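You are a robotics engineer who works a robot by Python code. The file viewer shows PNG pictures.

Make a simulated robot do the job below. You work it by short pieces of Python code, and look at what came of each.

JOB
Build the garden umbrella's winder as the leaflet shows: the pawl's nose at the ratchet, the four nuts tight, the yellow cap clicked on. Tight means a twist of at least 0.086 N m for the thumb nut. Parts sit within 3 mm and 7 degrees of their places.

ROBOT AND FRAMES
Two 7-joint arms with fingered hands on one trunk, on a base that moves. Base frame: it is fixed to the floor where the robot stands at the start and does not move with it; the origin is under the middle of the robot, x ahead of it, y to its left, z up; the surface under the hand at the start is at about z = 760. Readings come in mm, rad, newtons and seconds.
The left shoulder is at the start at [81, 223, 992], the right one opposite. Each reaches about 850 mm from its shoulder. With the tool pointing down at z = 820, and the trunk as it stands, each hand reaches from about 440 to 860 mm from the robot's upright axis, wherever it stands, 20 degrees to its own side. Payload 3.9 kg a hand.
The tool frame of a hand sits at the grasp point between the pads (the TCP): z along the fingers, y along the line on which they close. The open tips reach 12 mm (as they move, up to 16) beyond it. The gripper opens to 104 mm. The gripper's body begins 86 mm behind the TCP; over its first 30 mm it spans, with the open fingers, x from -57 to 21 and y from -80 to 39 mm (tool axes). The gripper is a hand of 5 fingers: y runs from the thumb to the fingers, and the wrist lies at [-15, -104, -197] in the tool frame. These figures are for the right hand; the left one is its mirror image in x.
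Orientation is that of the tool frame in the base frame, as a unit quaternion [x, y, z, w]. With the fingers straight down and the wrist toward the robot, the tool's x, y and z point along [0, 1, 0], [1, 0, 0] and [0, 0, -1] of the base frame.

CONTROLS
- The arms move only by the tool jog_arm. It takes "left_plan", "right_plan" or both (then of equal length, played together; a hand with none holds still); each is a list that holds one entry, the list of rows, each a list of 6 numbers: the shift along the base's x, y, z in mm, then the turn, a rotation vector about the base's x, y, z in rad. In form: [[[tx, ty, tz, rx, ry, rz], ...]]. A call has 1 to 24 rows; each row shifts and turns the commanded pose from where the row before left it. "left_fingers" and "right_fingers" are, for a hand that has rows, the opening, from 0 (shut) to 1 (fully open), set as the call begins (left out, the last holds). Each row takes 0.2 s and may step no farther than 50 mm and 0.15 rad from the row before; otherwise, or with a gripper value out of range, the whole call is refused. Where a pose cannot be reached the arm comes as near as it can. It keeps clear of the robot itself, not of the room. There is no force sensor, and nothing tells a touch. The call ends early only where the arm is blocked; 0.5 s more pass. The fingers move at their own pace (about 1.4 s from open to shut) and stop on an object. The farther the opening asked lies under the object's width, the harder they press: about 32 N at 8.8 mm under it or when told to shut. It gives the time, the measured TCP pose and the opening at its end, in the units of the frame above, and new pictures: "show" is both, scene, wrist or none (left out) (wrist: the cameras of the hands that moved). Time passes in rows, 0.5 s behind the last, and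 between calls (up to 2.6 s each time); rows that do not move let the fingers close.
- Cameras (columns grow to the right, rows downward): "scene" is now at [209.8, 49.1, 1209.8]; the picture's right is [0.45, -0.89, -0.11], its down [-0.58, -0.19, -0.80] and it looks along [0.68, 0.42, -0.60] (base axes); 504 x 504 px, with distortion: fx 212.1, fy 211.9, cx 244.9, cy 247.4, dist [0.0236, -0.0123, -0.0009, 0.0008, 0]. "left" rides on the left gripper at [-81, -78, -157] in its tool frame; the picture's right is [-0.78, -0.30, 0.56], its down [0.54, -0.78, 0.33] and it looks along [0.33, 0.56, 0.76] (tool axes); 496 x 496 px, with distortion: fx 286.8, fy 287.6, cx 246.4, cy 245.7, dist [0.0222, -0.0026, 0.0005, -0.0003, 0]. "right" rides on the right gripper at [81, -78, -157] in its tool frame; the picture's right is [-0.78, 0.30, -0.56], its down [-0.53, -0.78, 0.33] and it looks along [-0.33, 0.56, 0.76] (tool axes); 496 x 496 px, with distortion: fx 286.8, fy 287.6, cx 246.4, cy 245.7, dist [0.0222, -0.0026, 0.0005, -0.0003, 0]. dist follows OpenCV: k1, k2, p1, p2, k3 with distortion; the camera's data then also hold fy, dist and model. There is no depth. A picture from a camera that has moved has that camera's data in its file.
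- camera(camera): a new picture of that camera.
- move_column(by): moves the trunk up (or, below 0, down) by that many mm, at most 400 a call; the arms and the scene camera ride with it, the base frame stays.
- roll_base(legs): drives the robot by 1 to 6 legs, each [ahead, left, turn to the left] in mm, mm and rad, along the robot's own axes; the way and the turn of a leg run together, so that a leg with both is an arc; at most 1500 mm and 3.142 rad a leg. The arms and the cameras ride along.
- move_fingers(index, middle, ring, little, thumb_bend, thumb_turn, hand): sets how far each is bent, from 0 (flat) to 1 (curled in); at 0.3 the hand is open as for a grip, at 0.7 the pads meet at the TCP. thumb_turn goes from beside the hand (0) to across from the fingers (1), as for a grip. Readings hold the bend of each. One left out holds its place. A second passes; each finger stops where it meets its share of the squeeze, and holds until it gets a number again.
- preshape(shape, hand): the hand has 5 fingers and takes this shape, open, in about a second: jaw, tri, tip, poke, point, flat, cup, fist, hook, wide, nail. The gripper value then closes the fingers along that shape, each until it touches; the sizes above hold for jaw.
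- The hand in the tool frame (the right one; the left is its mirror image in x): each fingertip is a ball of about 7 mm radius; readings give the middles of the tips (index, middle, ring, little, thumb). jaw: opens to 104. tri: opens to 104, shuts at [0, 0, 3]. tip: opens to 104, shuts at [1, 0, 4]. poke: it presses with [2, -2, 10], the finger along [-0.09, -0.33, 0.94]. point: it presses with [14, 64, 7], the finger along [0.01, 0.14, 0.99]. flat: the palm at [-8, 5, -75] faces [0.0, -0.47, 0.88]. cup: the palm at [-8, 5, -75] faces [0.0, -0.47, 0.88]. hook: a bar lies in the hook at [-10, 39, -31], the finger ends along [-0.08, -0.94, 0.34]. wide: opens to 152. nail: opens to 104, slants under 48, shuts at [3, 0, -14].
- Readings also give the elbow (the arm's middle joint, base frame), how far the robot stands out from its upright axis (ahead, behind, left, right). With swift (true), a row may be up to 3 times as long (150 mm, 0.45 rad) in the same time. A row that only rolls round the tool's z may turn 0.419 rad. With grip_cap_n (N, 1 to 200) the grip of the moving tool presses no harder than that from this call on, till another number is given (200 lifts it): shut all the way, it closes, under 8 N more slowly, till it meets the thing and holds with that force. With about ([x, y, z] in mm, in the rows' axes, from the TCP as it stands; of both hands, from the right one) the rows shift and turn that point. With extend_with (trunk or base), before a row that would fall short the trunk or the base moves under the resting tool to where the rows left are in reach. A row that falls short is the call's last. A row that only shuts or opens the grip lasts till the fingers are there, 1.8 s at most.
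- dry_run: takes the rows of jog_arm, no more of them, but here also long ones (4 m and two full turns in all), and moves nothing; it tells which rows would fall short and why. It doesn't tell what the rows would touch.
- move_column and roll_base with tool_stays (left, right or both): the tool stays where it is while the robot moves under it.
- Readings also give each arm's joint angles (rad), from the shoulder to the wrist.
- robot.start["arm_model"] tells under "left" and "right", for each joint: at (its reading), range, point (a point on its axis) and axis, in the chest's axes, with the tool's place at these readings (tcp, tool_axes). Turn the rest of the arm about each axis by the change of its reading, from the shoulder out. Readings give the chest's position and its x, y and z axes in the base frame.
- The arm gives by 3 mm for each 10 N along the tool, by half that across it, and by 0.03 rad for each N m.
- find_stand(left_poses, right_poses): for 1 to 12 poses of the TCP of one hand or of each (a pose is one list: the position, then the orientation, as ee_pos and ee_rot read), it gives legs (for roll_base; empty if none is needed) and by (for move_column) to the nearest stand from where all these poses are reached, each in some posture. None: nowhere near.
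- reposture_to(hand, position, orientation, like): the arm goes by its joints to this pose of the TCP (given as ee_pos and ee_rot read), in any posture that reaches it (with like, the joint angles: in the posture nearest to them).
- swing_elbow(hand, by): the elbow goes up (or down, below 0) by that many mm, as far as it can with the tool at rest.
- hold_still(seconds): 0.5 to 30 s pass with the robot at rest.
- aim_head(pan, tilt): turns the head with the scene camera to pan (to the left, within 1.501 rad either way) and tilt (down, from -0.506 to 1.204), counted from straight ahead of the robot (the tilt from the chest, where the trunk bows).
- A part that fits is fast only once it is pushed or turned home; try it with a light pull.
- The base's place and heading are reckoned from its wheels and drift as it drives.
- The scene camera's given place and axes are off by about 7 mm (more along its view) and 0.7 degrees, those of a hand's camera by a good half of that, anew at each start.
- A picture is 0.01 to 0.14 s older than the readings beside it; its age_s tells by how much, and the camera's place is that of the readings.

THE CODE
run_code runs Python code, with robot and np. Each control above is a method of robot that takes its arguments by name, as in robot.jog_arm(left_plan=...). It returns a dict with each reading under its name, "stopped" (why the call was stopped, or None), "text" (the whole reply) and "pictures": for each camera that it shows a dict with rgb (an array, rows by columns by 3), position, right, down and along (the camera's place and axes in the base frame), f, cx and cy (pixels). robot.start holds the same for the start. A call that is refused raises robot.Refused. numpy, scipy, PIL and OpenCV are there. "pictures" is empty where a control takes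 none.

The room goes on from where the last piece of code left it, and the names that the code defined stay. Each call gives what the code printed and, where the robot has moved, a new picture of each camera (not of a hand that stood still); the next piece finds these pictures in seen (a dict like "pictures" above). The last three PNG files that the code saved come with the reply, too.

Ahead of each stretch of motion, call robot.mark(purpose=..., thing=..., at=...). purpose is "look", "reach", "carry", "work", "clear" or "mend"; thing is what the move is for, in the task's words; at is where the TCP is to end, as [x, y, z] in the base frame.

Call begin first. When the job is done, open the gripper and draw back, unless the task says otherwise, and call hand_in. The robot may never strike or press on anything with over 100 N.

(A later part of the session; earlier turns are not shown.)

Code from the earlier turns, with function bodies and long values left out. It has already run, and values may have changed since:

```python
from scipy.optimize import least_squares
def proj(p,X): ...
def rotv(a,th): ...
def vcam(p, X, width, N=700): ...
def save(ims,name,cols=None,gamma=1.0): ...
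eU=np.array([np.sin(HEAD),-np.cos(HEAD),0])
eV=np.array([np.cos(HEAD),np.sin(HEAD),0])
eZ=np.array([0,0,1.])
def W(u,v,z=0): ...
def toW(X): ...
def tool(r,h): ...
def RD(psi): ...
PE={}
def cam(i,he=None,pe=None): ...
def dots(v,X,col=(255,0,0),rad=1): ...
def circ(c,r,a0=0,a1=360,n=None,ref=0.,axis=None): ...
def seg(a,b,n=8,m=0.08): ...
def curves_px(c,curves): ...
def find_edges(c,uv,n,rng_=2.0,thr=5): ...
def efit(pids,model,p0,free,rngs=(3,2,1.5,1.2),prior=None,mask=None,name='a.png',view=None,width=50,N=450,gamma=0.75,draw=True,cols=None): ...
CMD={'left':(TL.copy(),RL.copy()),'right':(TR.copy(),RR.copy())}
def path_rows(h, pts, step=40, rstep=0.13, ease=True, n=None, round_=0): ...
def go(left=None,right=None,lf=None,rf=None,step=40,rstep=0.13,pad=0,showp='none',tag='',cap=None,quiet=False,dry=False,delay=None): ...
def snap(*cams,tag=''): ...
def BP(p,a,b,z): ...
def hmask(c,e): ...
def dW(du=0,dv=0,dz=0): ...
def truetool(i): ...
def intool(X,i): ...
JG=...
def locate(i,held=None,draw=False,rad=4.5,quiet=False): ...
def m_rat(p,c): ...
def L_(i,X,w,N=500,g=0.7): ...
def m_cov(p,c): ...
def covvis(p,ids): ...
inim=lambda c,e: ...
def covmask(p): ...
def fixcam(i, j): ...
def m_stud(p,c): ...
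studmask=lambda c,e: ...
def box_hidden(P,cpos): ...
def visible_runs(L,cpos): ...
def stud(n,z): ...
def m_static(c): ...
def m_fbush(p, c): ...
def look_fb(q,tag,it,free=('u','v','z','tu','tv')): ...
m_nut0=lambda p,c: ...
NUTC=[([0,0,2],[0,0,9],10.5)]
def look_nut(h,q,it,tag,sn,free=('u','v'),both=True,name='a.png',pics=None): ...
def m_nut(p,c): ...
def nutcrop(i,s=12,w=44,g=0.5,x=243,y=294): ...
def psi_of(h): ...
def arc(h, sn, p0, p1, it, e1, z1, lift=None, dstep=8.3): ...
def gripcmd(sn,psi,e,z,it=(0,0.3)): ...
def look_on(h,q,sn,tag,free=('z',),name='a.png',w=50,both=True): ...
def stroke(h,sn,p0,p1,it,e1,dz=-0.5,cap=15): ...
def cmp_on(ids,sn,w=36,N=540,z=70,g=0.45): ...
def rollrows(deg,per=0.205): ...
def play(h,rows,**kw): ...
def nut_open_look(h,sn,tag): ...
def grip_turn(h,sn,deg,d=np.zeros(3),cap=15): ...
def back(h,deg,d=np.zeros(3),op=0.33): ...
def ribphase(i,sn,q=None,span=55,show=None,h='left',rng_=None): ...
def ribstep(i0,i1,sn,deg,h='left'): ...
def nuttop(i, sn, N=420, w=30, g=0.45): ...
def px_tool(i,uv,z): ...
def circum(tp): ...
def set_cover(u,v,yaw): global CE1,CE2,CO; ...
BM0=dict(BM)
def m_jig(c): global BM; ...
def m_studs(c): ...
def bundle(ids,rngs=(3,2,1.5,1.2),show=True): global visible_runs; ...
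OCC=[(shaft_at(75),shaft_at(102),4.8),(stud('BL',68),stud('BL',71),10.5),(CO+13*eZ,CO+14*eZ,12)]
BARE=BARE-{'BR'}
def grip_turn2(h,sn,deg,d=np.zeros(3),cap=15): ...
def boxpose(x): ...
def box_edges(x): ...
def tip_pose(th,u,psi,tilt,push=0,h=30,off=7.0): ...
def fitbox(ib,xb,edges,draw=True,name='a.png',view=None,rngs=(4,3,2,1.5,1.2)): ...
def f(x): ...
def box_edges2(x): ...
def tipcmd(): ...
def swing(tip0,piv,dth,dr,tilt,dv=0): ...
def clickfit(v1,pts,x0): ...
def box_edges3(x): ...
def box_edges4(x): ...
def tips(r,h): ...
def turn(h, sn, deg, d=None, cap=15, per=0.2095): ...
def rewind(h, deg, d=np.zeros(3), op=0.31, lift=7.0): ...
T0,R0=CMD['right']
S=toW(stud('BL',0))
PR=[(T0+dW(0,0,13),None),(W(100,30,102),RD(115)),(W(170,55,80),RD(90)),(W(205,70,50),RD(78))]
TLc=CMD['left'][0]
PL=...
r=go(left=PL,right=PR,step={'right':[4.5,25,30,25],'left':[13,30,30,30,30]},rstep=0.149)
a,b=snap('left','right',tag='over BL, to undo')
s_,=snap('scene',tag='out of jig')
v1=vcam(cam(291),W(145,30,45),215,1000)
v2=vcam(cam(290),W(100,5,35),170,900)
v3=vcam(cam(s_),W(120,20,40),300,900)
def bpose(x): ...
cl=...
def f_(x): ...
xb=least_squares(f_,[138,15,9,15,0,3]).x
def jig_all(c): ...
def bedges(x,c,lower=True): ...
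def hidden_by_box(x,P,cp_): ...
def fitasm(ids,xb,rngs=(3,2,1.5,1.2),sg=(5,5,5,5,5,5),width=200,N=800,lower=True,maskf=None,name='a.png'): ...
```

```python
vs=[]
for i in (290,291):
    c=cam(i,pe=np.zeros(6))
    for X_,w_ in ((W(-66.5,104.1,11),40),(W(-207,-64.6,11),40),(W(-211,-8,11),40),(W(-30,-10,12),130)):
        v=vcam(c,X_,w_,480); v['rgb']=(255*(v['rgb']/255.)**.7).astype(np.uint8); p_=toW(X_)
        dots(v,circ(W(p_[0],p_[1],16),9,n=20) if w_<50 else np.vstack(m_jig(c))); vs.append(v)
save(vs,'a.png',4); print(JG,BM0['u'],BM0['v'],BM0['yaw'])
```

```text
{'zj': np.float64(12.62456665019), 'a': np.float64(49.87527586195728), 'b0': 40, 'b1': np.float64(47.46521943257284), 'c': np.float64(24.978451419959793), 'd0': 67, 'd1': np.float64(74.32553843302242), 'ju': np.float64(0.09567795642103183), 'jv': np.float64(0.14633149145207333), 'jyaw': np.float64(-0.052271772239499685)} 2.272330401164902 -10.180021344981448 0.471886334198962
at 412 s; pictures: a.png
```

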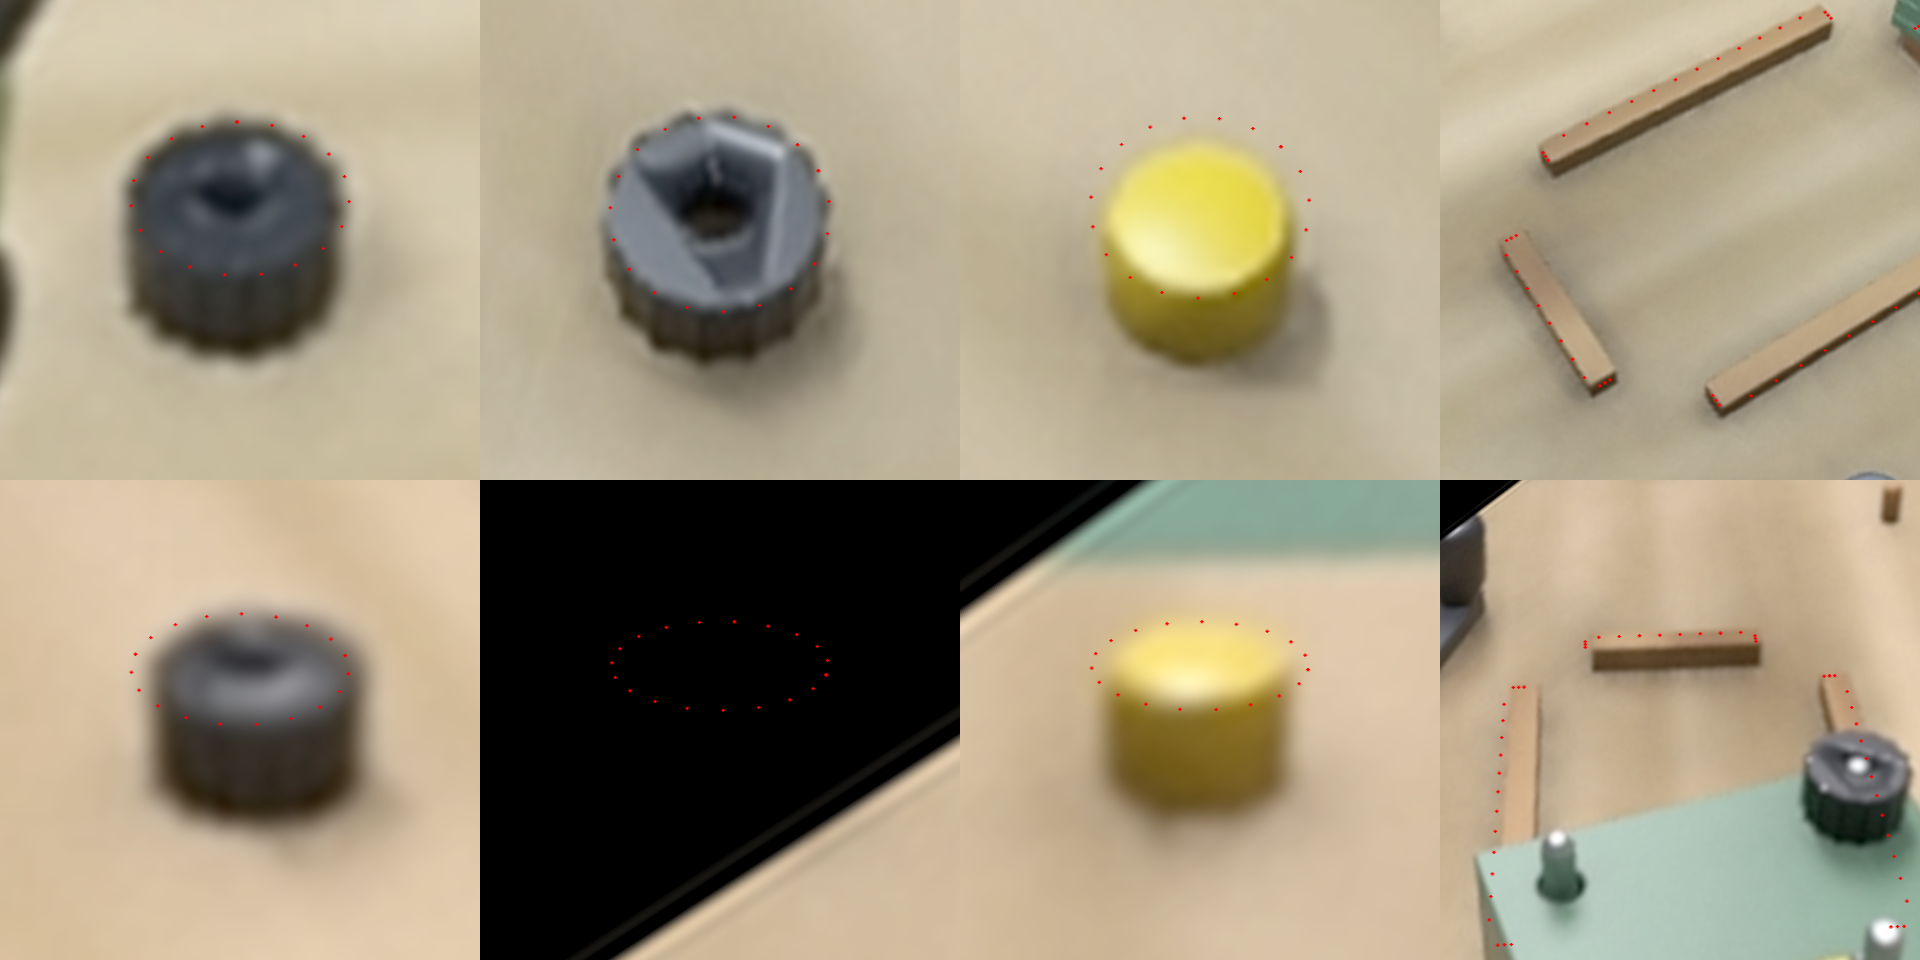

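```python
PE[290]=np.zeros(6); PE[291]=np.zeros(6)
xa=np.array([139.1,2.6,9.6,17.8,0.1,4.1]); F=bpose(xa)
RA=rotv(eZ,np.radians(xa[3]))@rotv(eU,np.radians(xa[4]))@rotv(eV,np.radians(xa[5])); RG=RA@RD(0)
Th=F(0,0,84)-dW(1,0.8,1); print(toW(Th),toW(F(0,0,50)))
T0=CMD['right'][0]
PR=[(T0+dW(2,3,18),None),(W(190,55,112),RD(58)),(W(158,16,112),rotv(eZ,np.radians(10))@RG),(Th,RG)]
PL=[(W(-150,45,97),RD(-68))]
rows,_=path_rows('right',PR+[(F(0,0,50),RG),(W(100,0,85),RD(10)),(W(2,-10,50),RD(0))],50,0.3); print(robot.dry_run(right_plan=[rows])['text'][:150])
robot.mark(purpose='mend',thing='the winder, back into its jig',at=[float(x) for x in Th])
r=go(right=PR,left=PL,rf=0.93,step={'right':[9,20,20,12],'left':12},rstep=0.13,cap=20)
a,b=snap('left','right',tag='over the stray winder')
```

```text
[143.51995233   3.39571369  87.39770184] [142.18731462   3.50895084  54.48476687]
every row is in reach
right fingertips at the last pose, as now bent (base frame): [[571.0, 290.0, 815.0], [568.0, 272.0, 819.0], [570.0, 257.0, 883.0
left t 415.9 W [-151.6   44.    96.9] psi -68.0 tilt 0.3 w 37.2 q [1.988, 0.684, -1.607, 1.3, 2.042, -1.131, -0.635] stopped None
   err(meas-cmd) uvz [-1.6 -1.  -0.1] rot mrad [-2.  6. -0.] tips [[-8.4, 23.3, 4.0], [8.7, 25.9, 3.6], [0.0, -25.1, 2.6]]
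right t 415.9 W [140.4   1.4  87.6] psi 18.1 tilt 4.0 w 94.6 q [2.189, 0.785, -1.852, 1.826, 1.391, -0.97, 0.852] stopped None
   err(meas-cmd) uvz [-3.1 -2.   0.2] rot mrad [-4.  3.  5.] tips [[9.4, 55.4, 3.8], [-9.1, 56.2, 4.8], [0.2, -56.0, 3.2]]
pic 293 left over the stray winder
pic 294 right over the stray winder
at 416 s; pictures: scene, right, left
```

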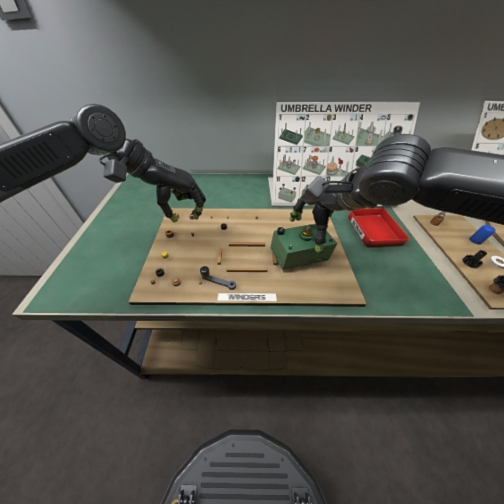

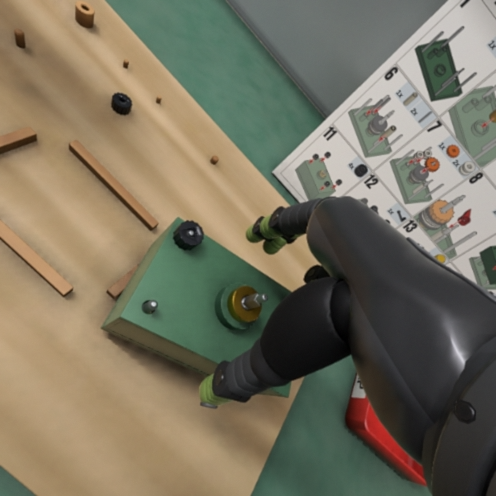

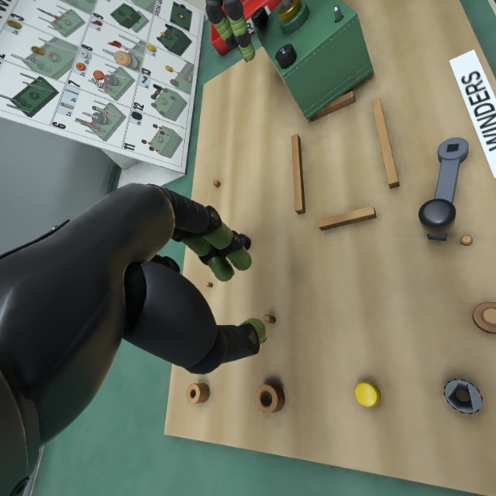

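```python
J2=dict(u=2.37,v=-10.03,yaw=0.42,a=49.9,b0=40.0,b1=47.5,c=25.0,d0=66.9,d1=74.3,zj=12.6,z0=5.1)
def m_bars(p,c):
    # silhouette and crease edges of the four bars, whose side faces are dark
    cp_=c['position']; L=[]
    for (x0,x1,y0,y1) in ((-p['a'],p['a'],p['b0'],p['b1']),(-p['a'],p['a'],-p['b1'],-p['b0']),(p['d0'],p['d1'],-p['c'],p['c']),(-p['d1'],-p['d0'],-p['c'],p['c'])):
        cn=[(x1,y1),(x0,y1),(x0,y0),(x1,y0)]; nr=[(0,1),(-1,0),(0,-1),(1,0)]
        for k in range(4):
            A_,B_=cn[k],cn[(k+1)%4]; m=BP(J20,(A_[0]+B_[0])/2,(A_[1]+B_[1])/2,9) if False else W(2.4+round((A_[0]+B_[0])/2/5)*5,-10+round((A_[1]+B_[1])/2/5)*5,9)
            key=(id(None),); nrm=nr[k][0]*eU+nr[k][1]*eV; d=cp_-m; ln=np.hypot(A_[0]-B_[0],A_[1]-B_[1]); n_=3 if ln<12 else (8 if ln<70 else 14); e_=0.3 if ln<12 else 0.06
            L.append((seg(BP(p,*A_,p['zj']),BP(p,*B_,p['zj']),n_,e_),seg(BP(p,*A_,p['z0']),BP(p,*B_,p['z0']),n_,e_),d@nrm/np.linalg.norm(d)))
    return L
def bars_for(p,c,sel=None):
    L=m_bars(p,c); sel=[l[2]>0.25 for l in L] if sel is None else sel; out=[]
    for l,s_ in zip(L,sel):
        if s_: out+=[l[0],l[1]]
    return out,sel
def fitasm(ids,xb,jfree=(),rngs=(3,2,1.5,1.2),sg=(5,5,5,5,5,5),width=200,N=800,lower=True,maskf=None,name='a.png',view=None):
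    nj=len(jfree); y=np.r_[xb,[J2[k] for k in jfree],np.zeros(6*len(ids))]; y0=y.copy(); sgs=np.r_[sg,[1.0]*nj,np.tile([1,1,1,2,2,2.],len(ids))]; pe=lambda z,k:z[6+nj+6*k:12+nj+6*k]
    jp=lambda z: dict(J2,**dict(zip(jfree,z[6:6+nj])))
    for rg in rngs:
        E=[]
        for k,i in enumerate(ids):
            c=cam(i,pe=pe(y,k)); Lb=bedges(y[:6],c,lower); Lj,sel=bars_for(jp(y),c); L=Lb+Lj; uv,n=curves_px(c,L); e,w=find_edges(c,uv,n,rg); P=np.vstack(L); nb=len(np.vstack(Lb))
            ok=np.ones(len(P),bool); ok[nb:]=~hidden_by_box(y[:6],P[nb:],c['position']); w=w*ok*inim(c,uv)*hmask(c,uv)
            if maskf: w=w*maskf(i,c,uv,P)
            E.append((c,e,n,w,sel))
        def g_(z):
            out=[(z-y0)/sgs]
            for k,(i,(c,e,n,w,sel)) in enumerate(zip(ids,E)):
                Pm=np.vstack(bedges(z[:6],c,lower)+bars_for(jp(z),c,sel)[0])
                out.append(np.full(len(w),10.) if len(Pm)!=len(w) else w*((proj(cam(i,pe=pe(z,k)),Pm)-e)*n).sum(1)/0.35)
            return np.concatenate(out)
        y=least_squares(g_,y,loss='cauchy').x
    np.set_printoptions(suppress=True); print('asm',y[:6].round(2),{k:round(float(v_),2) for k,v_ in zip(jfree,y[6:6+nj])}); vs=[]
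    for k,(i,(c,e,n,w,sel)) in enumerate(zip(ids,E)):
        PE[i]=pe(y,k); print(' ',i,PE[i].round(1)); Pm=np.vstack(bedges(y[:6],c,lower)+bars_for(jp(y),c,sel)[0]); v=vcam(cam(i),bpose(y[:6])(0,0,25)*0.5+0.5*W(2,-10,12) if view is None else view,width,N); v['rgb']=(255*(v['rgb']/255.)**.7).astype(np.uint8); dots(v,Pm[w>0]); vs.append(v)
    if name: save(vs,name,2)
    return y[:6],jp(y)
xa2,Jn=fitasm([290,291,293,294],xa,jfree=('u','v','yaw','a','b0','b1','c','d0','d1','zj'),width=290,N=800)
```

```text
asm [137.98   2.28   8.9   18.16   0.26   4.32] {'u': 2.47, 'v': -10.12, 'yaw': 0.44, 'a': 48.89, 'b0': 39.24, 'b1': 47.21, 'c': 24.84, 'd0': 65.28, 'd1': 73.04, 'zj': 13.23}
  290 [-0.5  0.3 -1.5 -2.1  0.4 -0.5]
  291 [-1.2  1.4 -1.3  2.5 -8.2 10.7]
  293 [ 1.3 -3.4 -4.5 -0.4 -3.3  0.8]
  294 [ 0.8 -0.5  0.3 -6.7 13.4 -7.7]
at 416 s; pictures: a.png
```

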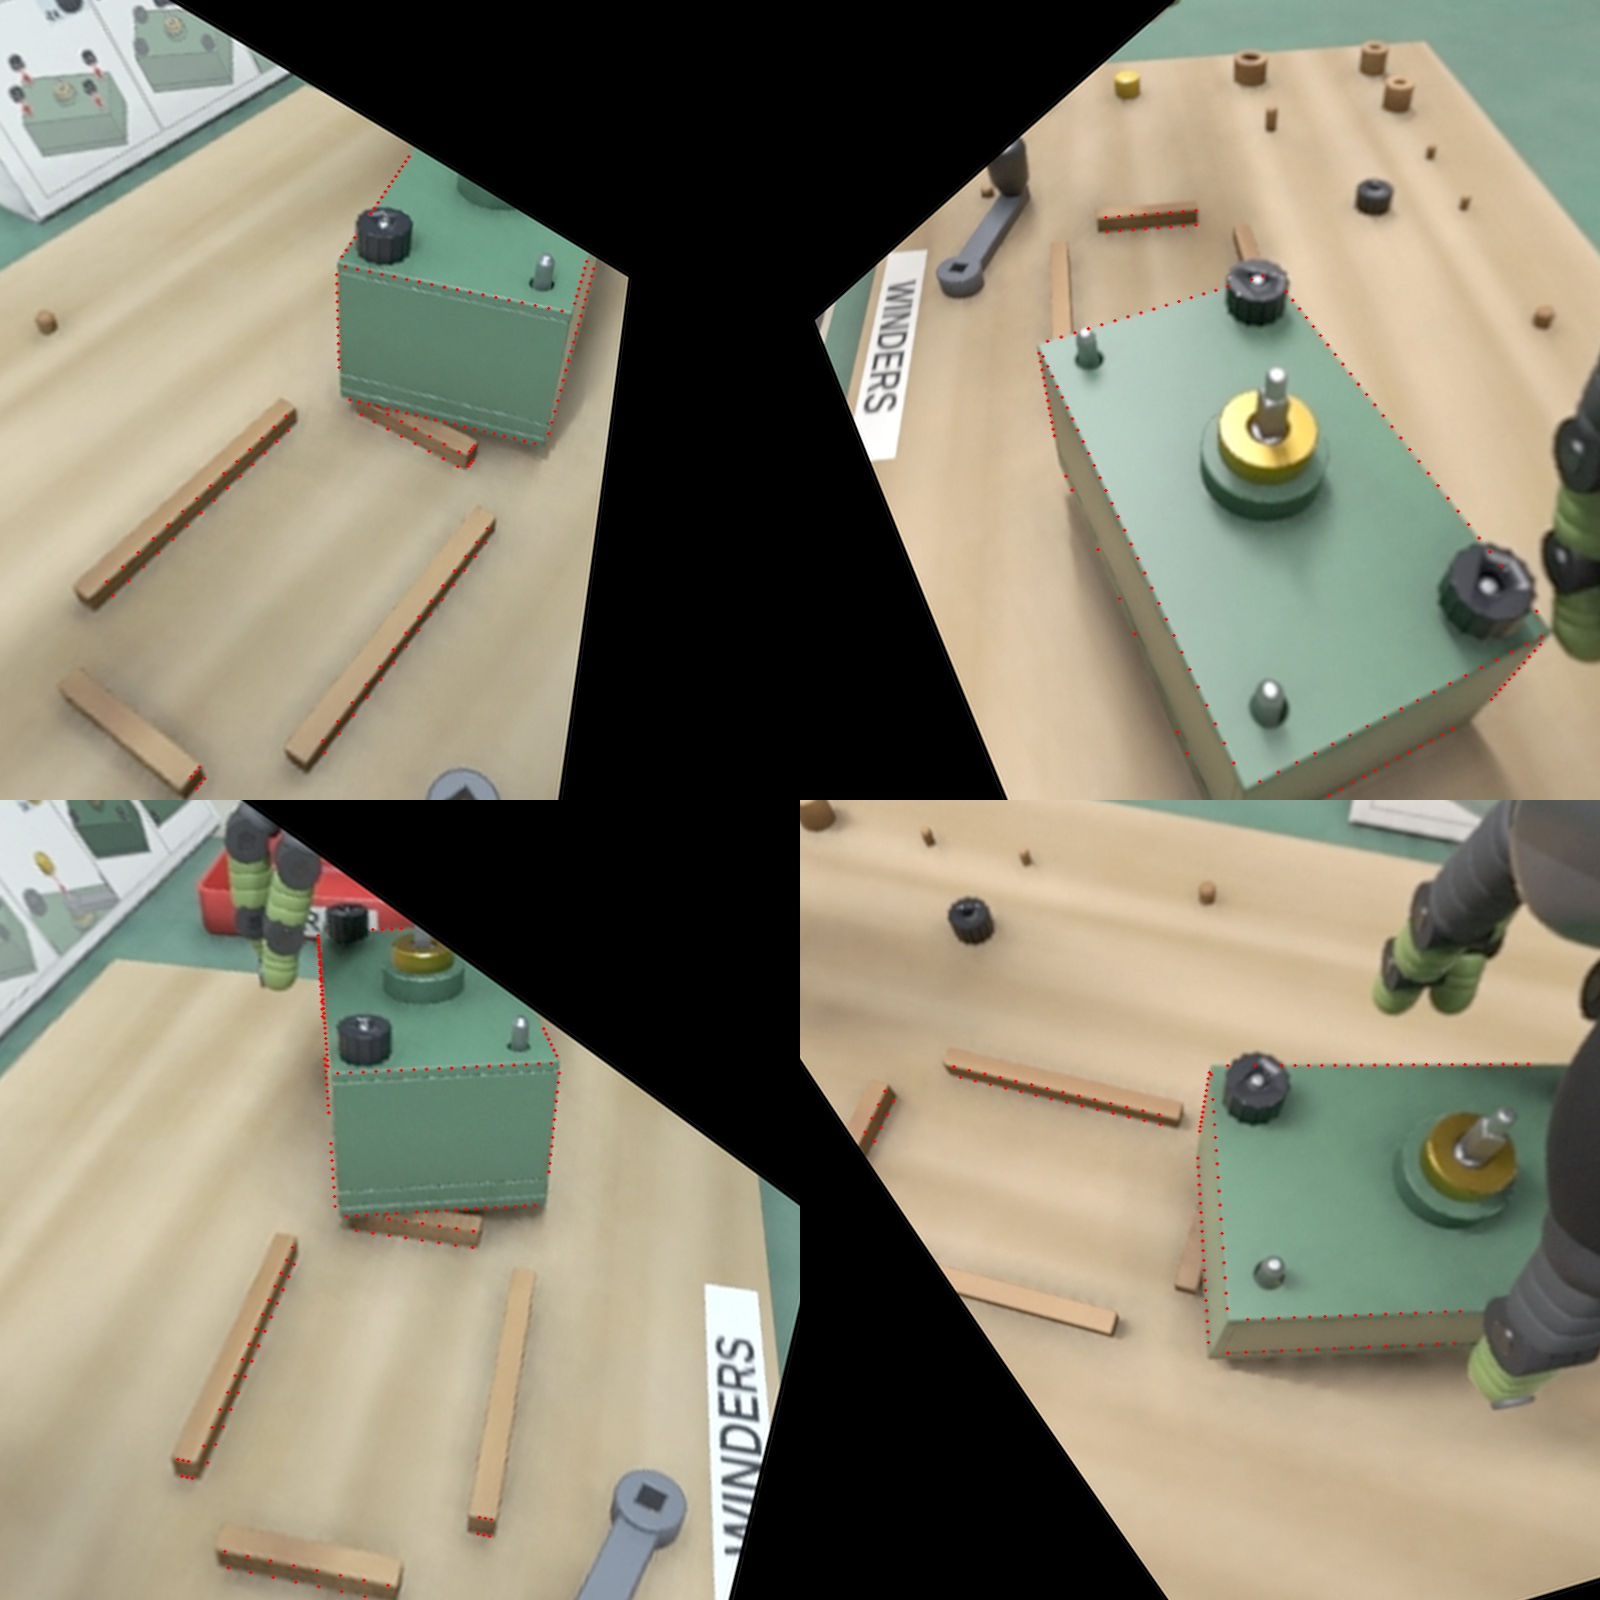

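```python
def top_in(i,xb,free=(0,1,3),name='a.png',rngs=(3,2,1.5,1.2),mask=None,N=700):
    keys=['u','v','z','yaw','ta','tb']; p0=dict(zip(keys,xb)); c0=cam(i) if not hasattr(i,'__len__') else None
    ids=[i] if c0 is not None else list(i)
    def mdl(p,c):
        x=[p[k] for k in keys]; F=bpose(x); A,B,Z=65.9,38.9,63.9; cn=[(1,1),(-1,1),(-1,-1),(1,-1)]; L=[]
        F0=bpose(xb); nr=[(0,1),(-1,0),(0,-1),(1,0)]; cp_=c['position']; vis=[(cp_-F0(cn[k][0]*A,cn[k][1]*B,30))@(F0(nr[k][0],nr[k][1],5)-F0(0,0,5))>0 for k in range(4)]
        for k in range(4):
            a,b=cn[k],cn[(k+1)%4]; L.append(seg(F(a[0]*A,a[1]*B,Z),F(b[0]*A,b[1]*B,Z),30 if k%2==0 else 18,0.04))
            if vis[k]!=vis[k-1]: L.append(seg(F(a[0]*A,a[1]*B,Z),F(a[0]*A,a[1]*B,18),10,0.08))
        return L
    q,vs=efit(ids,mdl,p0,[keys[k] for k in free],rngs=rngs,mask=mask or (lambda c,e: hmask(c,e)*inim(c,e)),name=name,width=180,N=N,gamma=0.7,prior={'z':(xb[2],1.0),'ta':(xb[4],1.0),'tb':(xb[5],1.0)})
    return np.array([q[k] for k in keys])
PE[294]=np.zeros(6); xa3=top_in(294,xa,free=(0,1,2,3,4,5)); F=bpose(xa3)
print(intool(F(0,0,50),294), xa3.round(2))
```

```text
u=137.42(0.30) v=1.20(0.97) z=10.20(0.95) yaw=18.52(0.09) ta=0.28(0.68) tb=4.36(0.14) | med res px 0.07
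[-2.78208947  0.6017187  32.41504453] [137.42   1.2   10.2   18.52   0.28   4.36]
at 416 s; pictures: a.png
```

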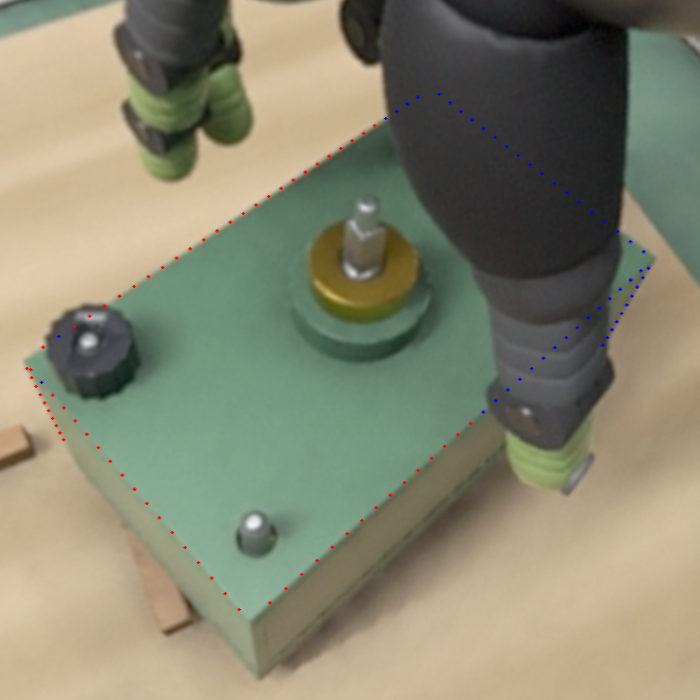

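```python
T,R=truetool(294); d=R@np.array([-2.3,0.4,32.8]); RG=rotv(eZ,np.radians(0.3))@CMD['right'][1]; Tg=CMD['right'][0]+d
robot.mark(purpose='mend',thing='the winder, back into its jig',at=[float(x) for x in Tg])
r=go(right=[(Tg,RG)],step=8,quiet=True)
r=go(right=[],rf=0.0,cap=22,pad=3)
RL_=RD(17.5)
r=go(right=[(Tg+dW(0,0,6),None),(Tg+dW(-1,0,16),RL_)],step=3,rstep=0.03)
a,b=snap('left','right',tag='winder lifted')
v1=vcam(cam(a),W(135,2,45),160,800); v1['rgb']=(255*(v1['rgb']/255.)**.7).astype(np.uint8); v2=vcam(cam(b),W(120,2,55),190,800); v2['rgb']=(255*(v2['rgb']/255.)**.7).astype(np.uint8); save([v1,v2],'a.png')
```

```text
right t 419.0 W [140.3   3.3  55.1] psi 17.9 tilt 4.0 w 71.8 q [2.124, 0.785, -1.869, 1.834, 1.311, -0.927, 0.89] stopped None
   err(meas-cmd) uvz [-3.1 -0.3  0.6] rot mrad [-3.  2. -3.] tips [[8.9, 44.2, 3.3], [-9.8, 43.6, 4.7], [0.1, -44.1, 2.8]]
right t 420.7 W [141.3   3.8  69.4] psi 17.5 tilt 0.4 w 71.8 q [2.171, 0.749, -1.881, 1.84, 1.299, -0.993, 0.911] stopped None
   err(meas-cmd) uvz [-1.1  0.1 -1.1] rot mrad [-4.  5. -1.] tips [[8.9, 44.2, 3.3], [-7.7, 42.7, 3.8], [0.1, -44.1, 2.8]]
pic 295 left winder lifted
pic 296 right winder lifted
at 421 s; pictures: scene, right, a.png
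```

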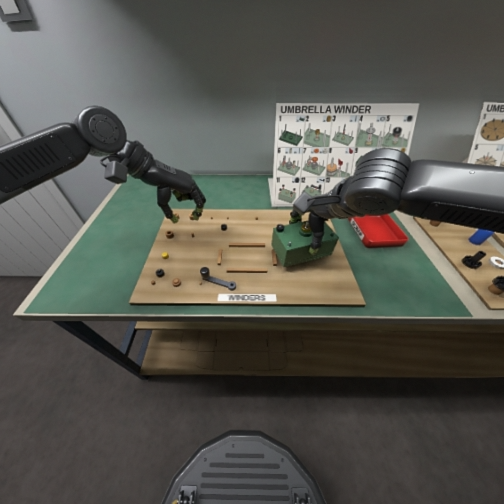

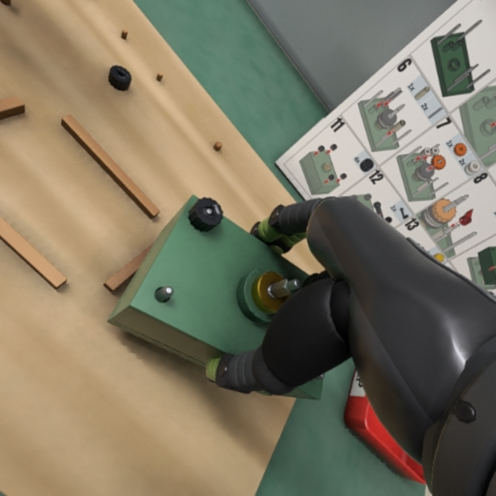

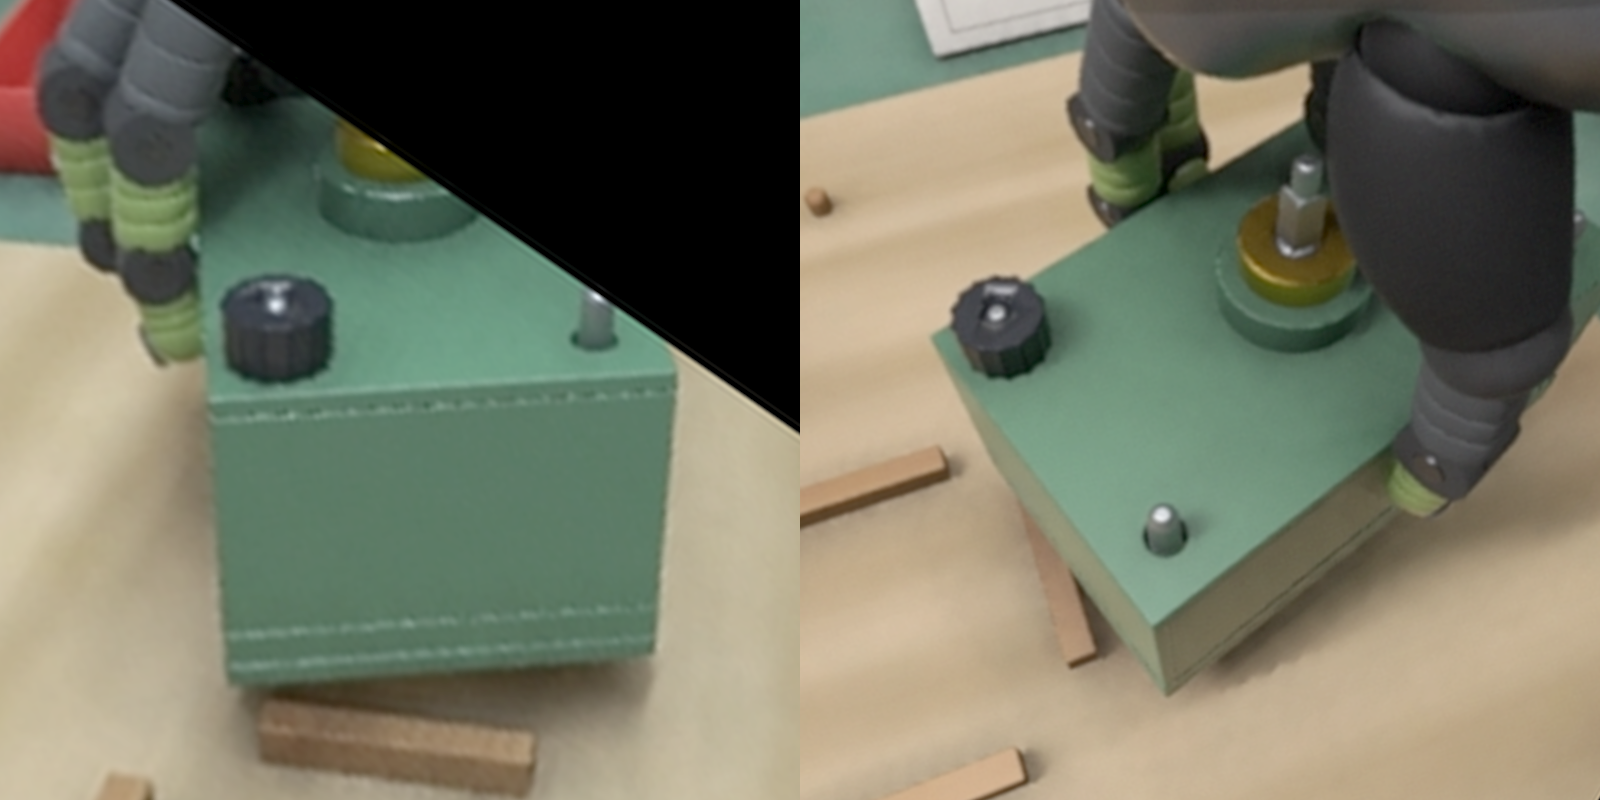

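```python
PE[295]=np.zeros(6); PE[296]=np.zeros(6); xl=top_in([295,296],np.array([141.3,3.8,24,18,0,0.3]),free=(0,1,2,3,4,5),name=None); F=bpose(xl); itA=intool(F(0,0,5),296); print(itA)
assert abs(xl[4])<2.5 and abs(xl[5])<2.5 and xl[2]>20
Rn=rotv(eZ,np.radians(0.42-xl[3]))@CMD['right'][1]; Tn=W(2.37,-10.03,18)-Rn@itA-dW(-0.3,0,-1); print(toW(Tn))
T0=CMD['right'][0]
robot.mark(purpose='mend',thing='the winder, back into its jig',at=[float(x) for x in Tn])
r=go(right=[(T0+dW(-8,-1,3),None),(Tn+dW(12,1,9),Rn),(Tn+dW(1.5,0,5),Rn),(Tn,Rn)],step=[5,14,6,3],rstep=0.1)
a,b=snap('left','right',tag='winder over jig')
xo,_=fitasm([a,b],np.array([2.4,-10,18,0.4,0,0]),width=190,N=900,lower=False)
```

```text
u=142.13(0.15) v=3.83(0.25) z=24.84(0.24) yaw=17.95(0.10) ta=-0.40(0.18) tb=-0.59(0.17) | med res px 0.10
[-0.71814009  0.04057279 44.56024408]
[  1.95183715 -10.07016795  63.56024408]
right t 424.3 W [ 0.5 -9.8 63.8] psi 0.1 tilt 0.6 w 71.8 q [2.145, 0.29, -1.847, 1.717, 1.199, -1.272, 1.522] stopped None
   err(meas-cmd) uvz [-1.4  0.3  0.2] rot mrad [-8.  7.  2.] tips [[8.9, 44.2, 3.3], [-7.7, 42.7, 3.8], [0.1, -44.1, 2.8]]
pic 297 left winder over jig
pic 298 right winder over jig
asm [  1.76 -10.29  17.6    0.66  -0.32  -1.  ] {}
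  297 [ 0.7 -0.8  0.9 -0.1 -0.1  0.6]
  298 [-0.4 -0.1 -1.7 -0.7 -0.1 -0.4]
at 424 s; pictures: scene, right, a.png
```

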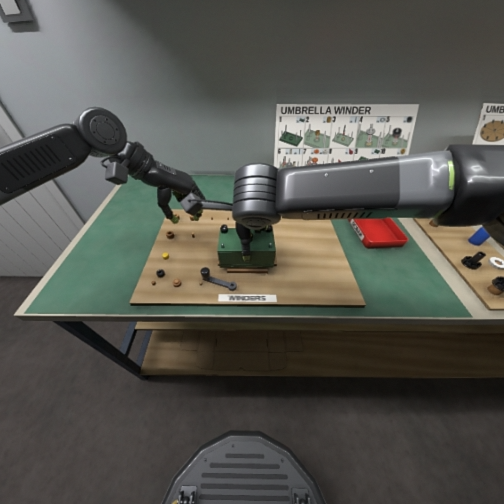

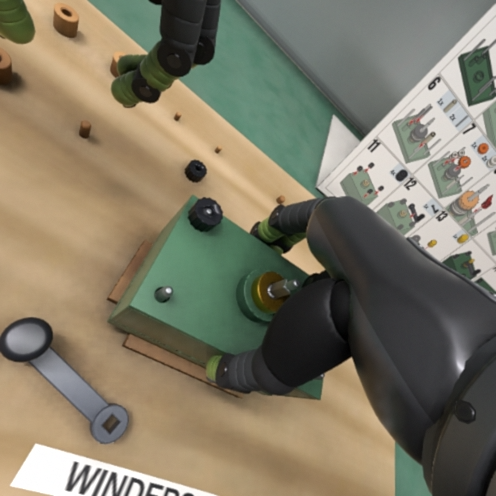

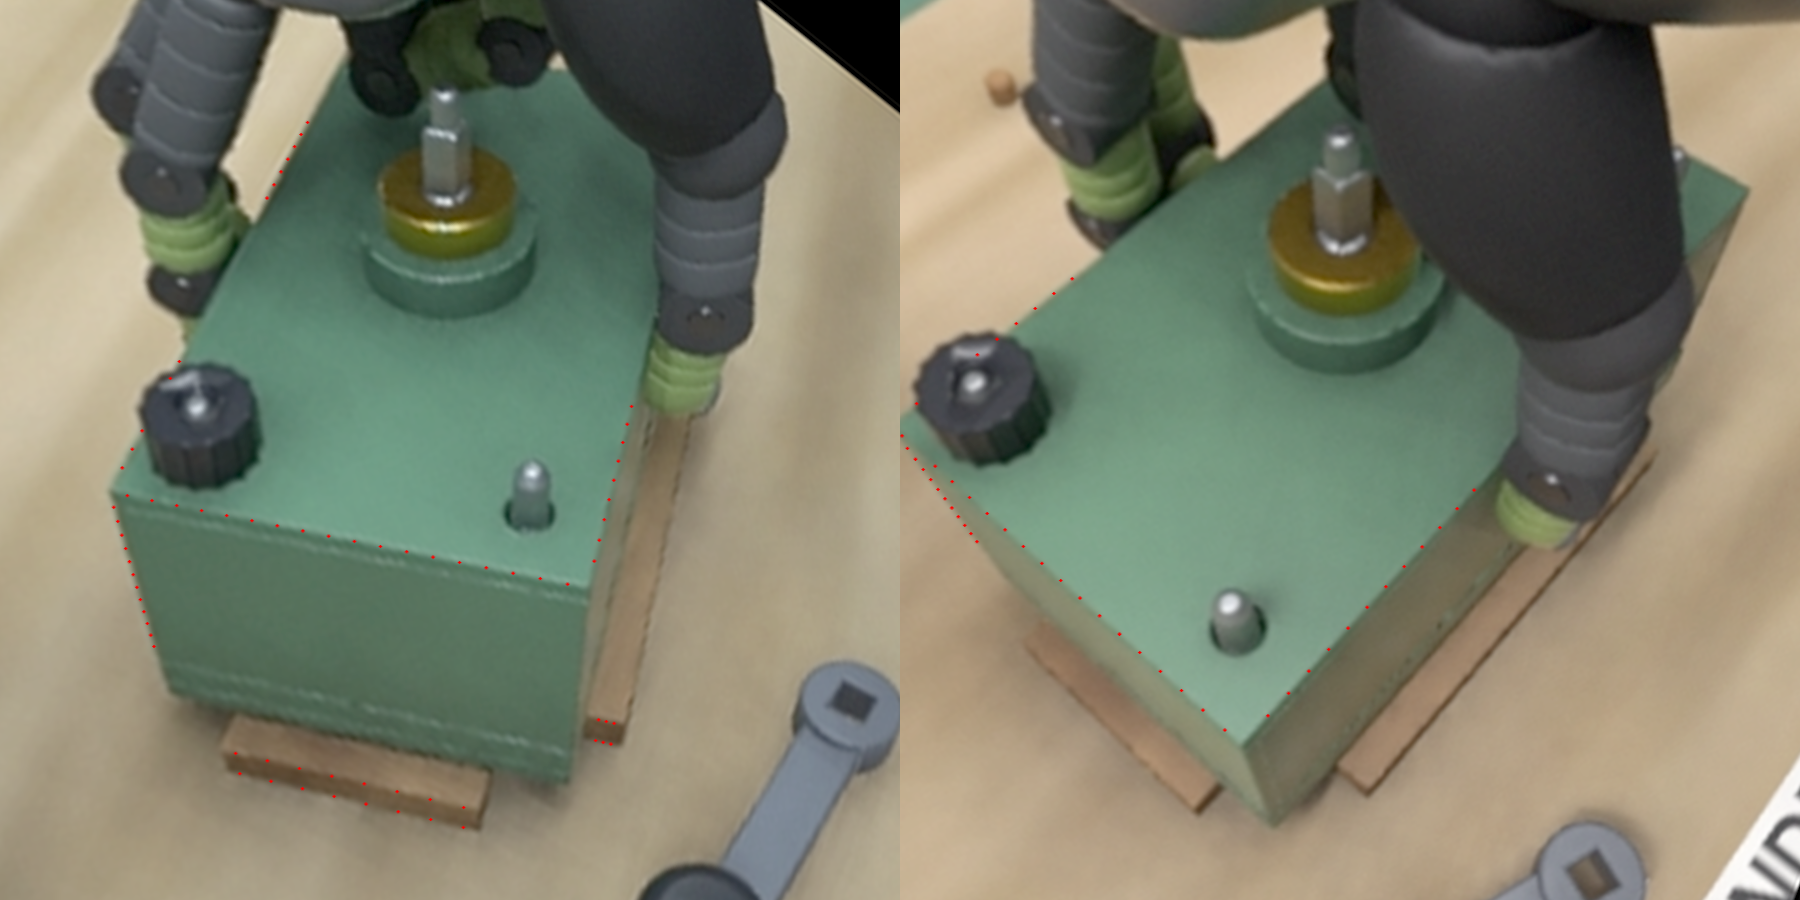

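```python
T0,R0=CMD['right']; dR=rotv(eZ,np.radians(-0.24))@rotv(eV,np.radians(0.8))@rotv(eU,np.radians(0.3)); R1=dR@R0
Pb=bpose(xo)(0,0,5); Tt,_=truetool(b); T1=W(2.37,-10.03,17.6)+dR@(Tt-Pb)+(T0-Tt); print(toW(T1))
robot.mark(purpose='mend',thing='the winder, back into its jig',at=[float(x) for x in T1+dW(0,0,-13.5)])
r=go(right=[(T1+dW(0,0,-0.8),R1),(T1+dW(0,0,-13.5),R1)],step=[2,2.0],rstep=0.01)
a,b=snap('left','right',tag='winder in jig')
xo2,_=fitasm([a,b],np.array([2.4,-10,5.2,0.4,0,0]),width=190,N=600,lower=False,name=None)
vs=[]
for i in (207,a,208,b):
    v=vcam(cam(i),W(-35,-20,30),120,480); v['rgb']=(255*(v['rgb']/255.)**.7).astype(np.uint8); vs.append(v)
save(vs,'a.png')
```

```text
[  3.18687076 -10.04408048  63.57623303]
right t 426.4 W [  0.8 -10.1  57.6] psi -0.3 tilt 0.6 w 71.8 q [2.154, 0.297, -1.861, 1.73, 1.187, -1.251, 1.552] stopped None
   err(meas-cmd) uvz [-2.4 -0.1  7.5] rot mrad [-3.  4. -1.] tips [[8.9, 44.2, 3.3], [-9.5, 42.7, 3.8], [0.1, -44.1, 2.8]]
pic 299 left winder in jig
pic 300 right winder in jig
asm [ 1.62 -9.77  6.67  0.47 -0.86  0.82] {}
  299 [ 0.1 -0.1 -0.9 -0.  -0.3  0.3]
  300 [-0.  -0.4  0.3  0.1 -0.2 -1. ]
at 426 s; pictures: scene, right, a.png
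```

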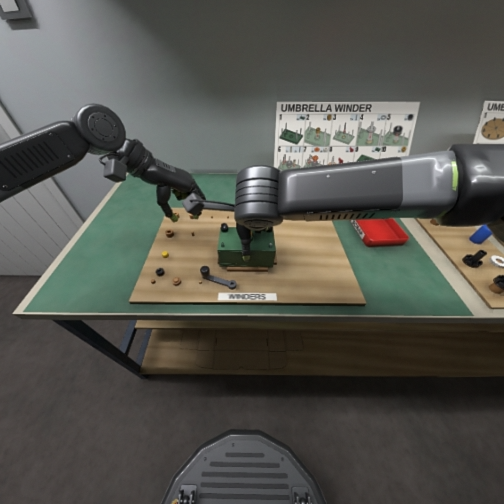

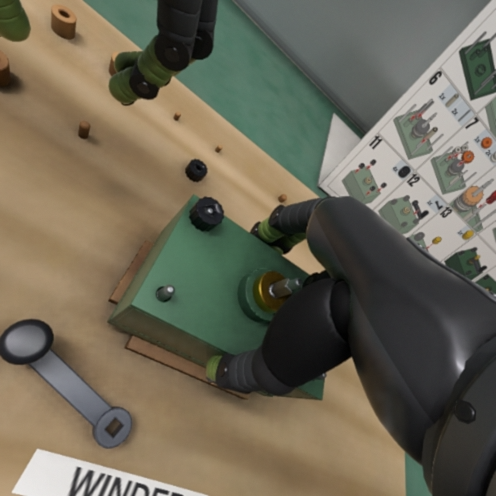

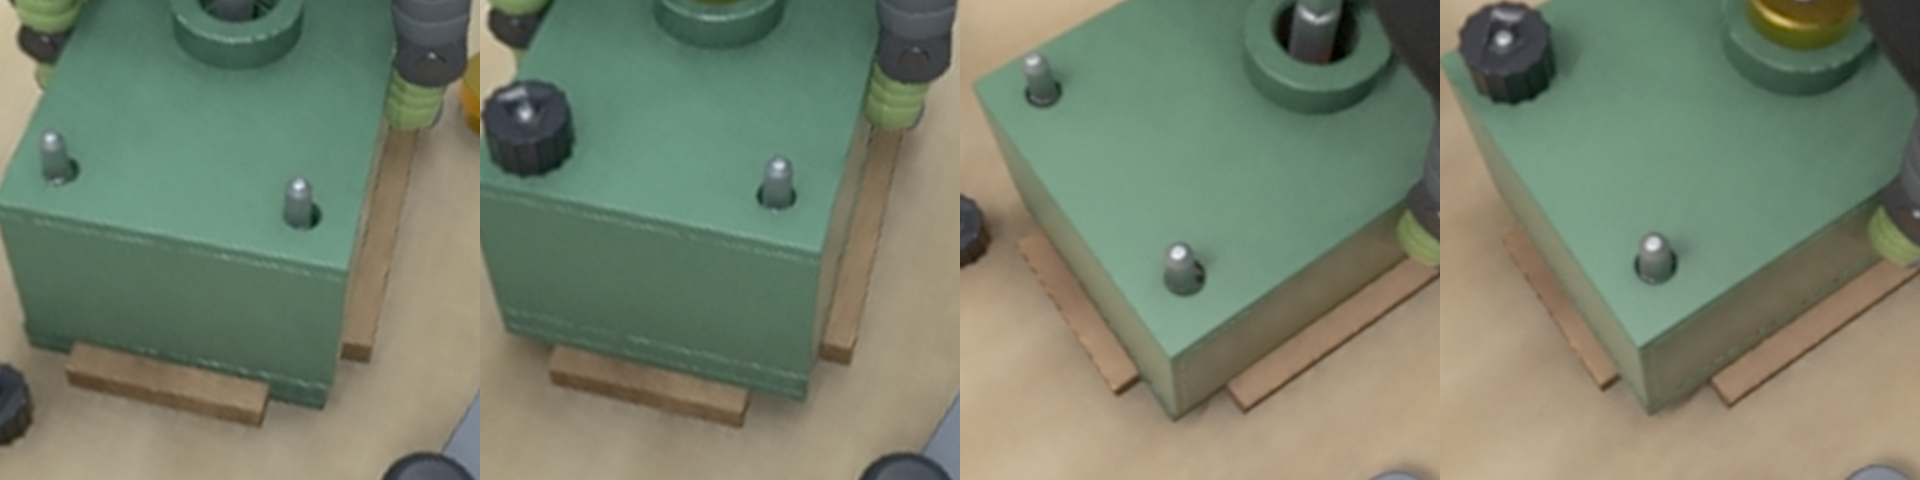

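```python
xo2,_=fitasm([a,b],np.array([1.8,-10,12.2,0.4,0,0]),width=190,N=600,lower=False,name=None)
vs=[]
for i,X_,w_ in ((207,W(-60,-40,14),45),(a,W(-60,-40,14),45),(207,W(-62,15,14),45),(a,W(-62,15,14),45),(208,W(-58,-42,14),45),(b,W(-58,-42,14),45),(208,W(-64,10,14),45),(b,W(-64,10,14),45)):
    v=vcam(cam(i),X_,w_,480); v['rgb']=(255*(v['rgb']/255.)**.6).astype(np.uint8)
    for z_,col in ((5,(255,0,0)),(12.2,(0,255,255))):
        if (z_==5)==(i<250):
            x_=np.array([BM0['u'],BM0['v'],z_,BM0['yaw'],0,0]); F=bpose(x_); dots(v,np.vstack([seg(F(-65.7,38.8,5),F(-65.7,-38.8,5),30,0),seg(F(-65.7,-38.8,5),F(0,-38.8,5),25,0),seg(F(-65.7,38.8,15.3),F(-65.7,-38.8,15.3),30,0)]),col)
    vs.append(v)
save(vs,'a.png',4)
```

```text
asm [  1.22 -10.25  13.7    0.1   -0.42   0.13] {}
  299 [-0.1  0.  -0.3  0.4 -0.3 -0.2]
  300 [ 0.1  0.1 -0.3 -0.4 -0.1 -0.4]
at 426 s; pictures: a.png
```

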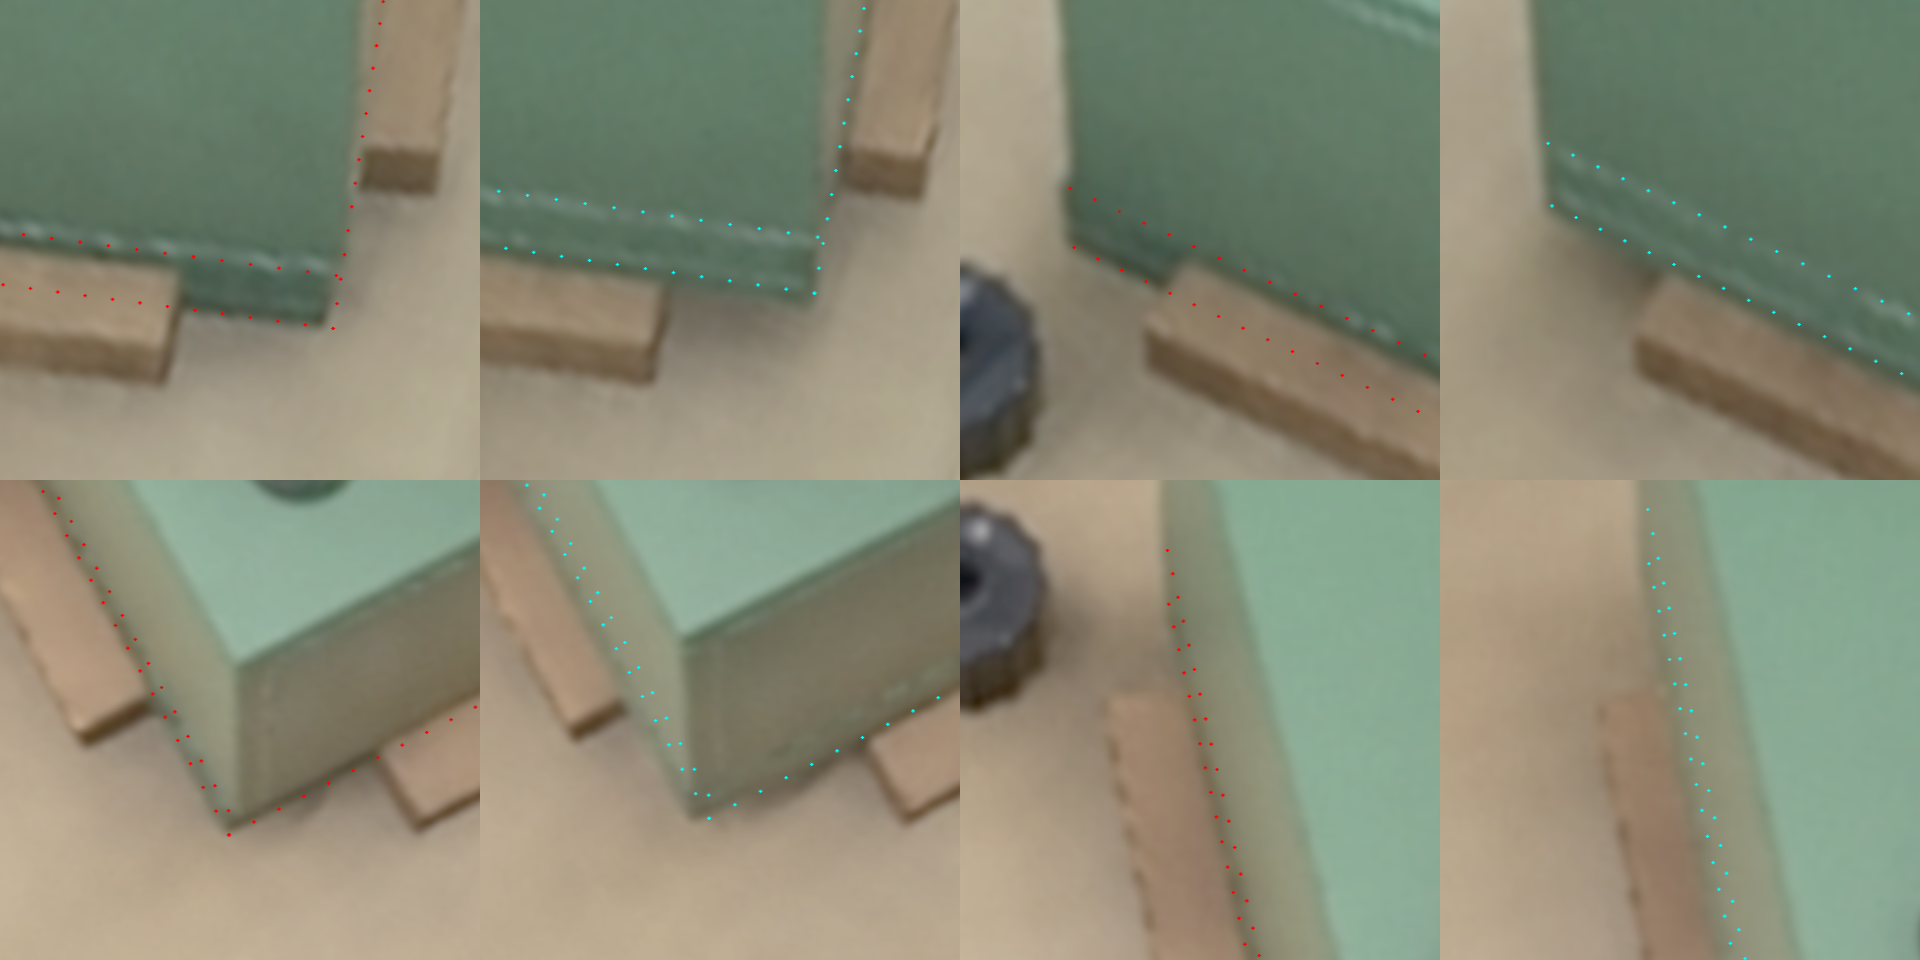

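```python
T0,R0=CMD['right']; R1=rotv(eZ,np.radians(0.25))@R0
r=go(right=[(T0+dW(0,0,6.6),R1),(T0+dW(2.4,0.1,6.6),R1),(T0+dW(2.4,0.1,3.5),R1)],step=[3.3,0.8,1.6],rstep=0.01)
a,b=snap('left','right',tag='winder in jig 2')
xo2,_=fitasm([a,b],np.array([2.4,-10,10,0.4,0,0]),width=190,N=600,lower=False,name=None)
vs=[]
for i,X_,w_ in ((a,W(-60,-40,14),45),(a,W(-62,15,14),45),(b,W(-58,-42,14),45),(b,W(-64,10,14),45)):
    v=vcam(cam(i),X_,w_,480); v['rgb']=(255*(v['rgb']/255.)**.6).astype(np.uint8); vs.append(v)
save(vs,'a.png',4)
```

```text
right t 428.2 W [  2.4 -11.1  57.7] psi -0.3 tilt 0.8 w 71.8 q [2.154, 0.307, -1.857, 1.737, 1.19, -1.255, 1.545] stopped None
   err(meas-cmd) uvz [-3.2 -1.2  4.1] rot mrad [-2.  8. -5.] tips [[8.9, 44.2, 3.3], [-9.5, 42.7, 3.8], [2.1, -44.0, 2.6]]
pic 301 left winder in jig 2
pic 302 right winder in jig 2
asm [  5.23 -10.03  11.51  -0.84  -0.22  -1.82] {}
  301 [-0.5  0.2  0.2 -0.2 -0.4 -0.5]
  302 [  0.7  -1.4  -0.8 -42.2   0.2  -0.2]
at 428 s; pictures: scene, a.png
```

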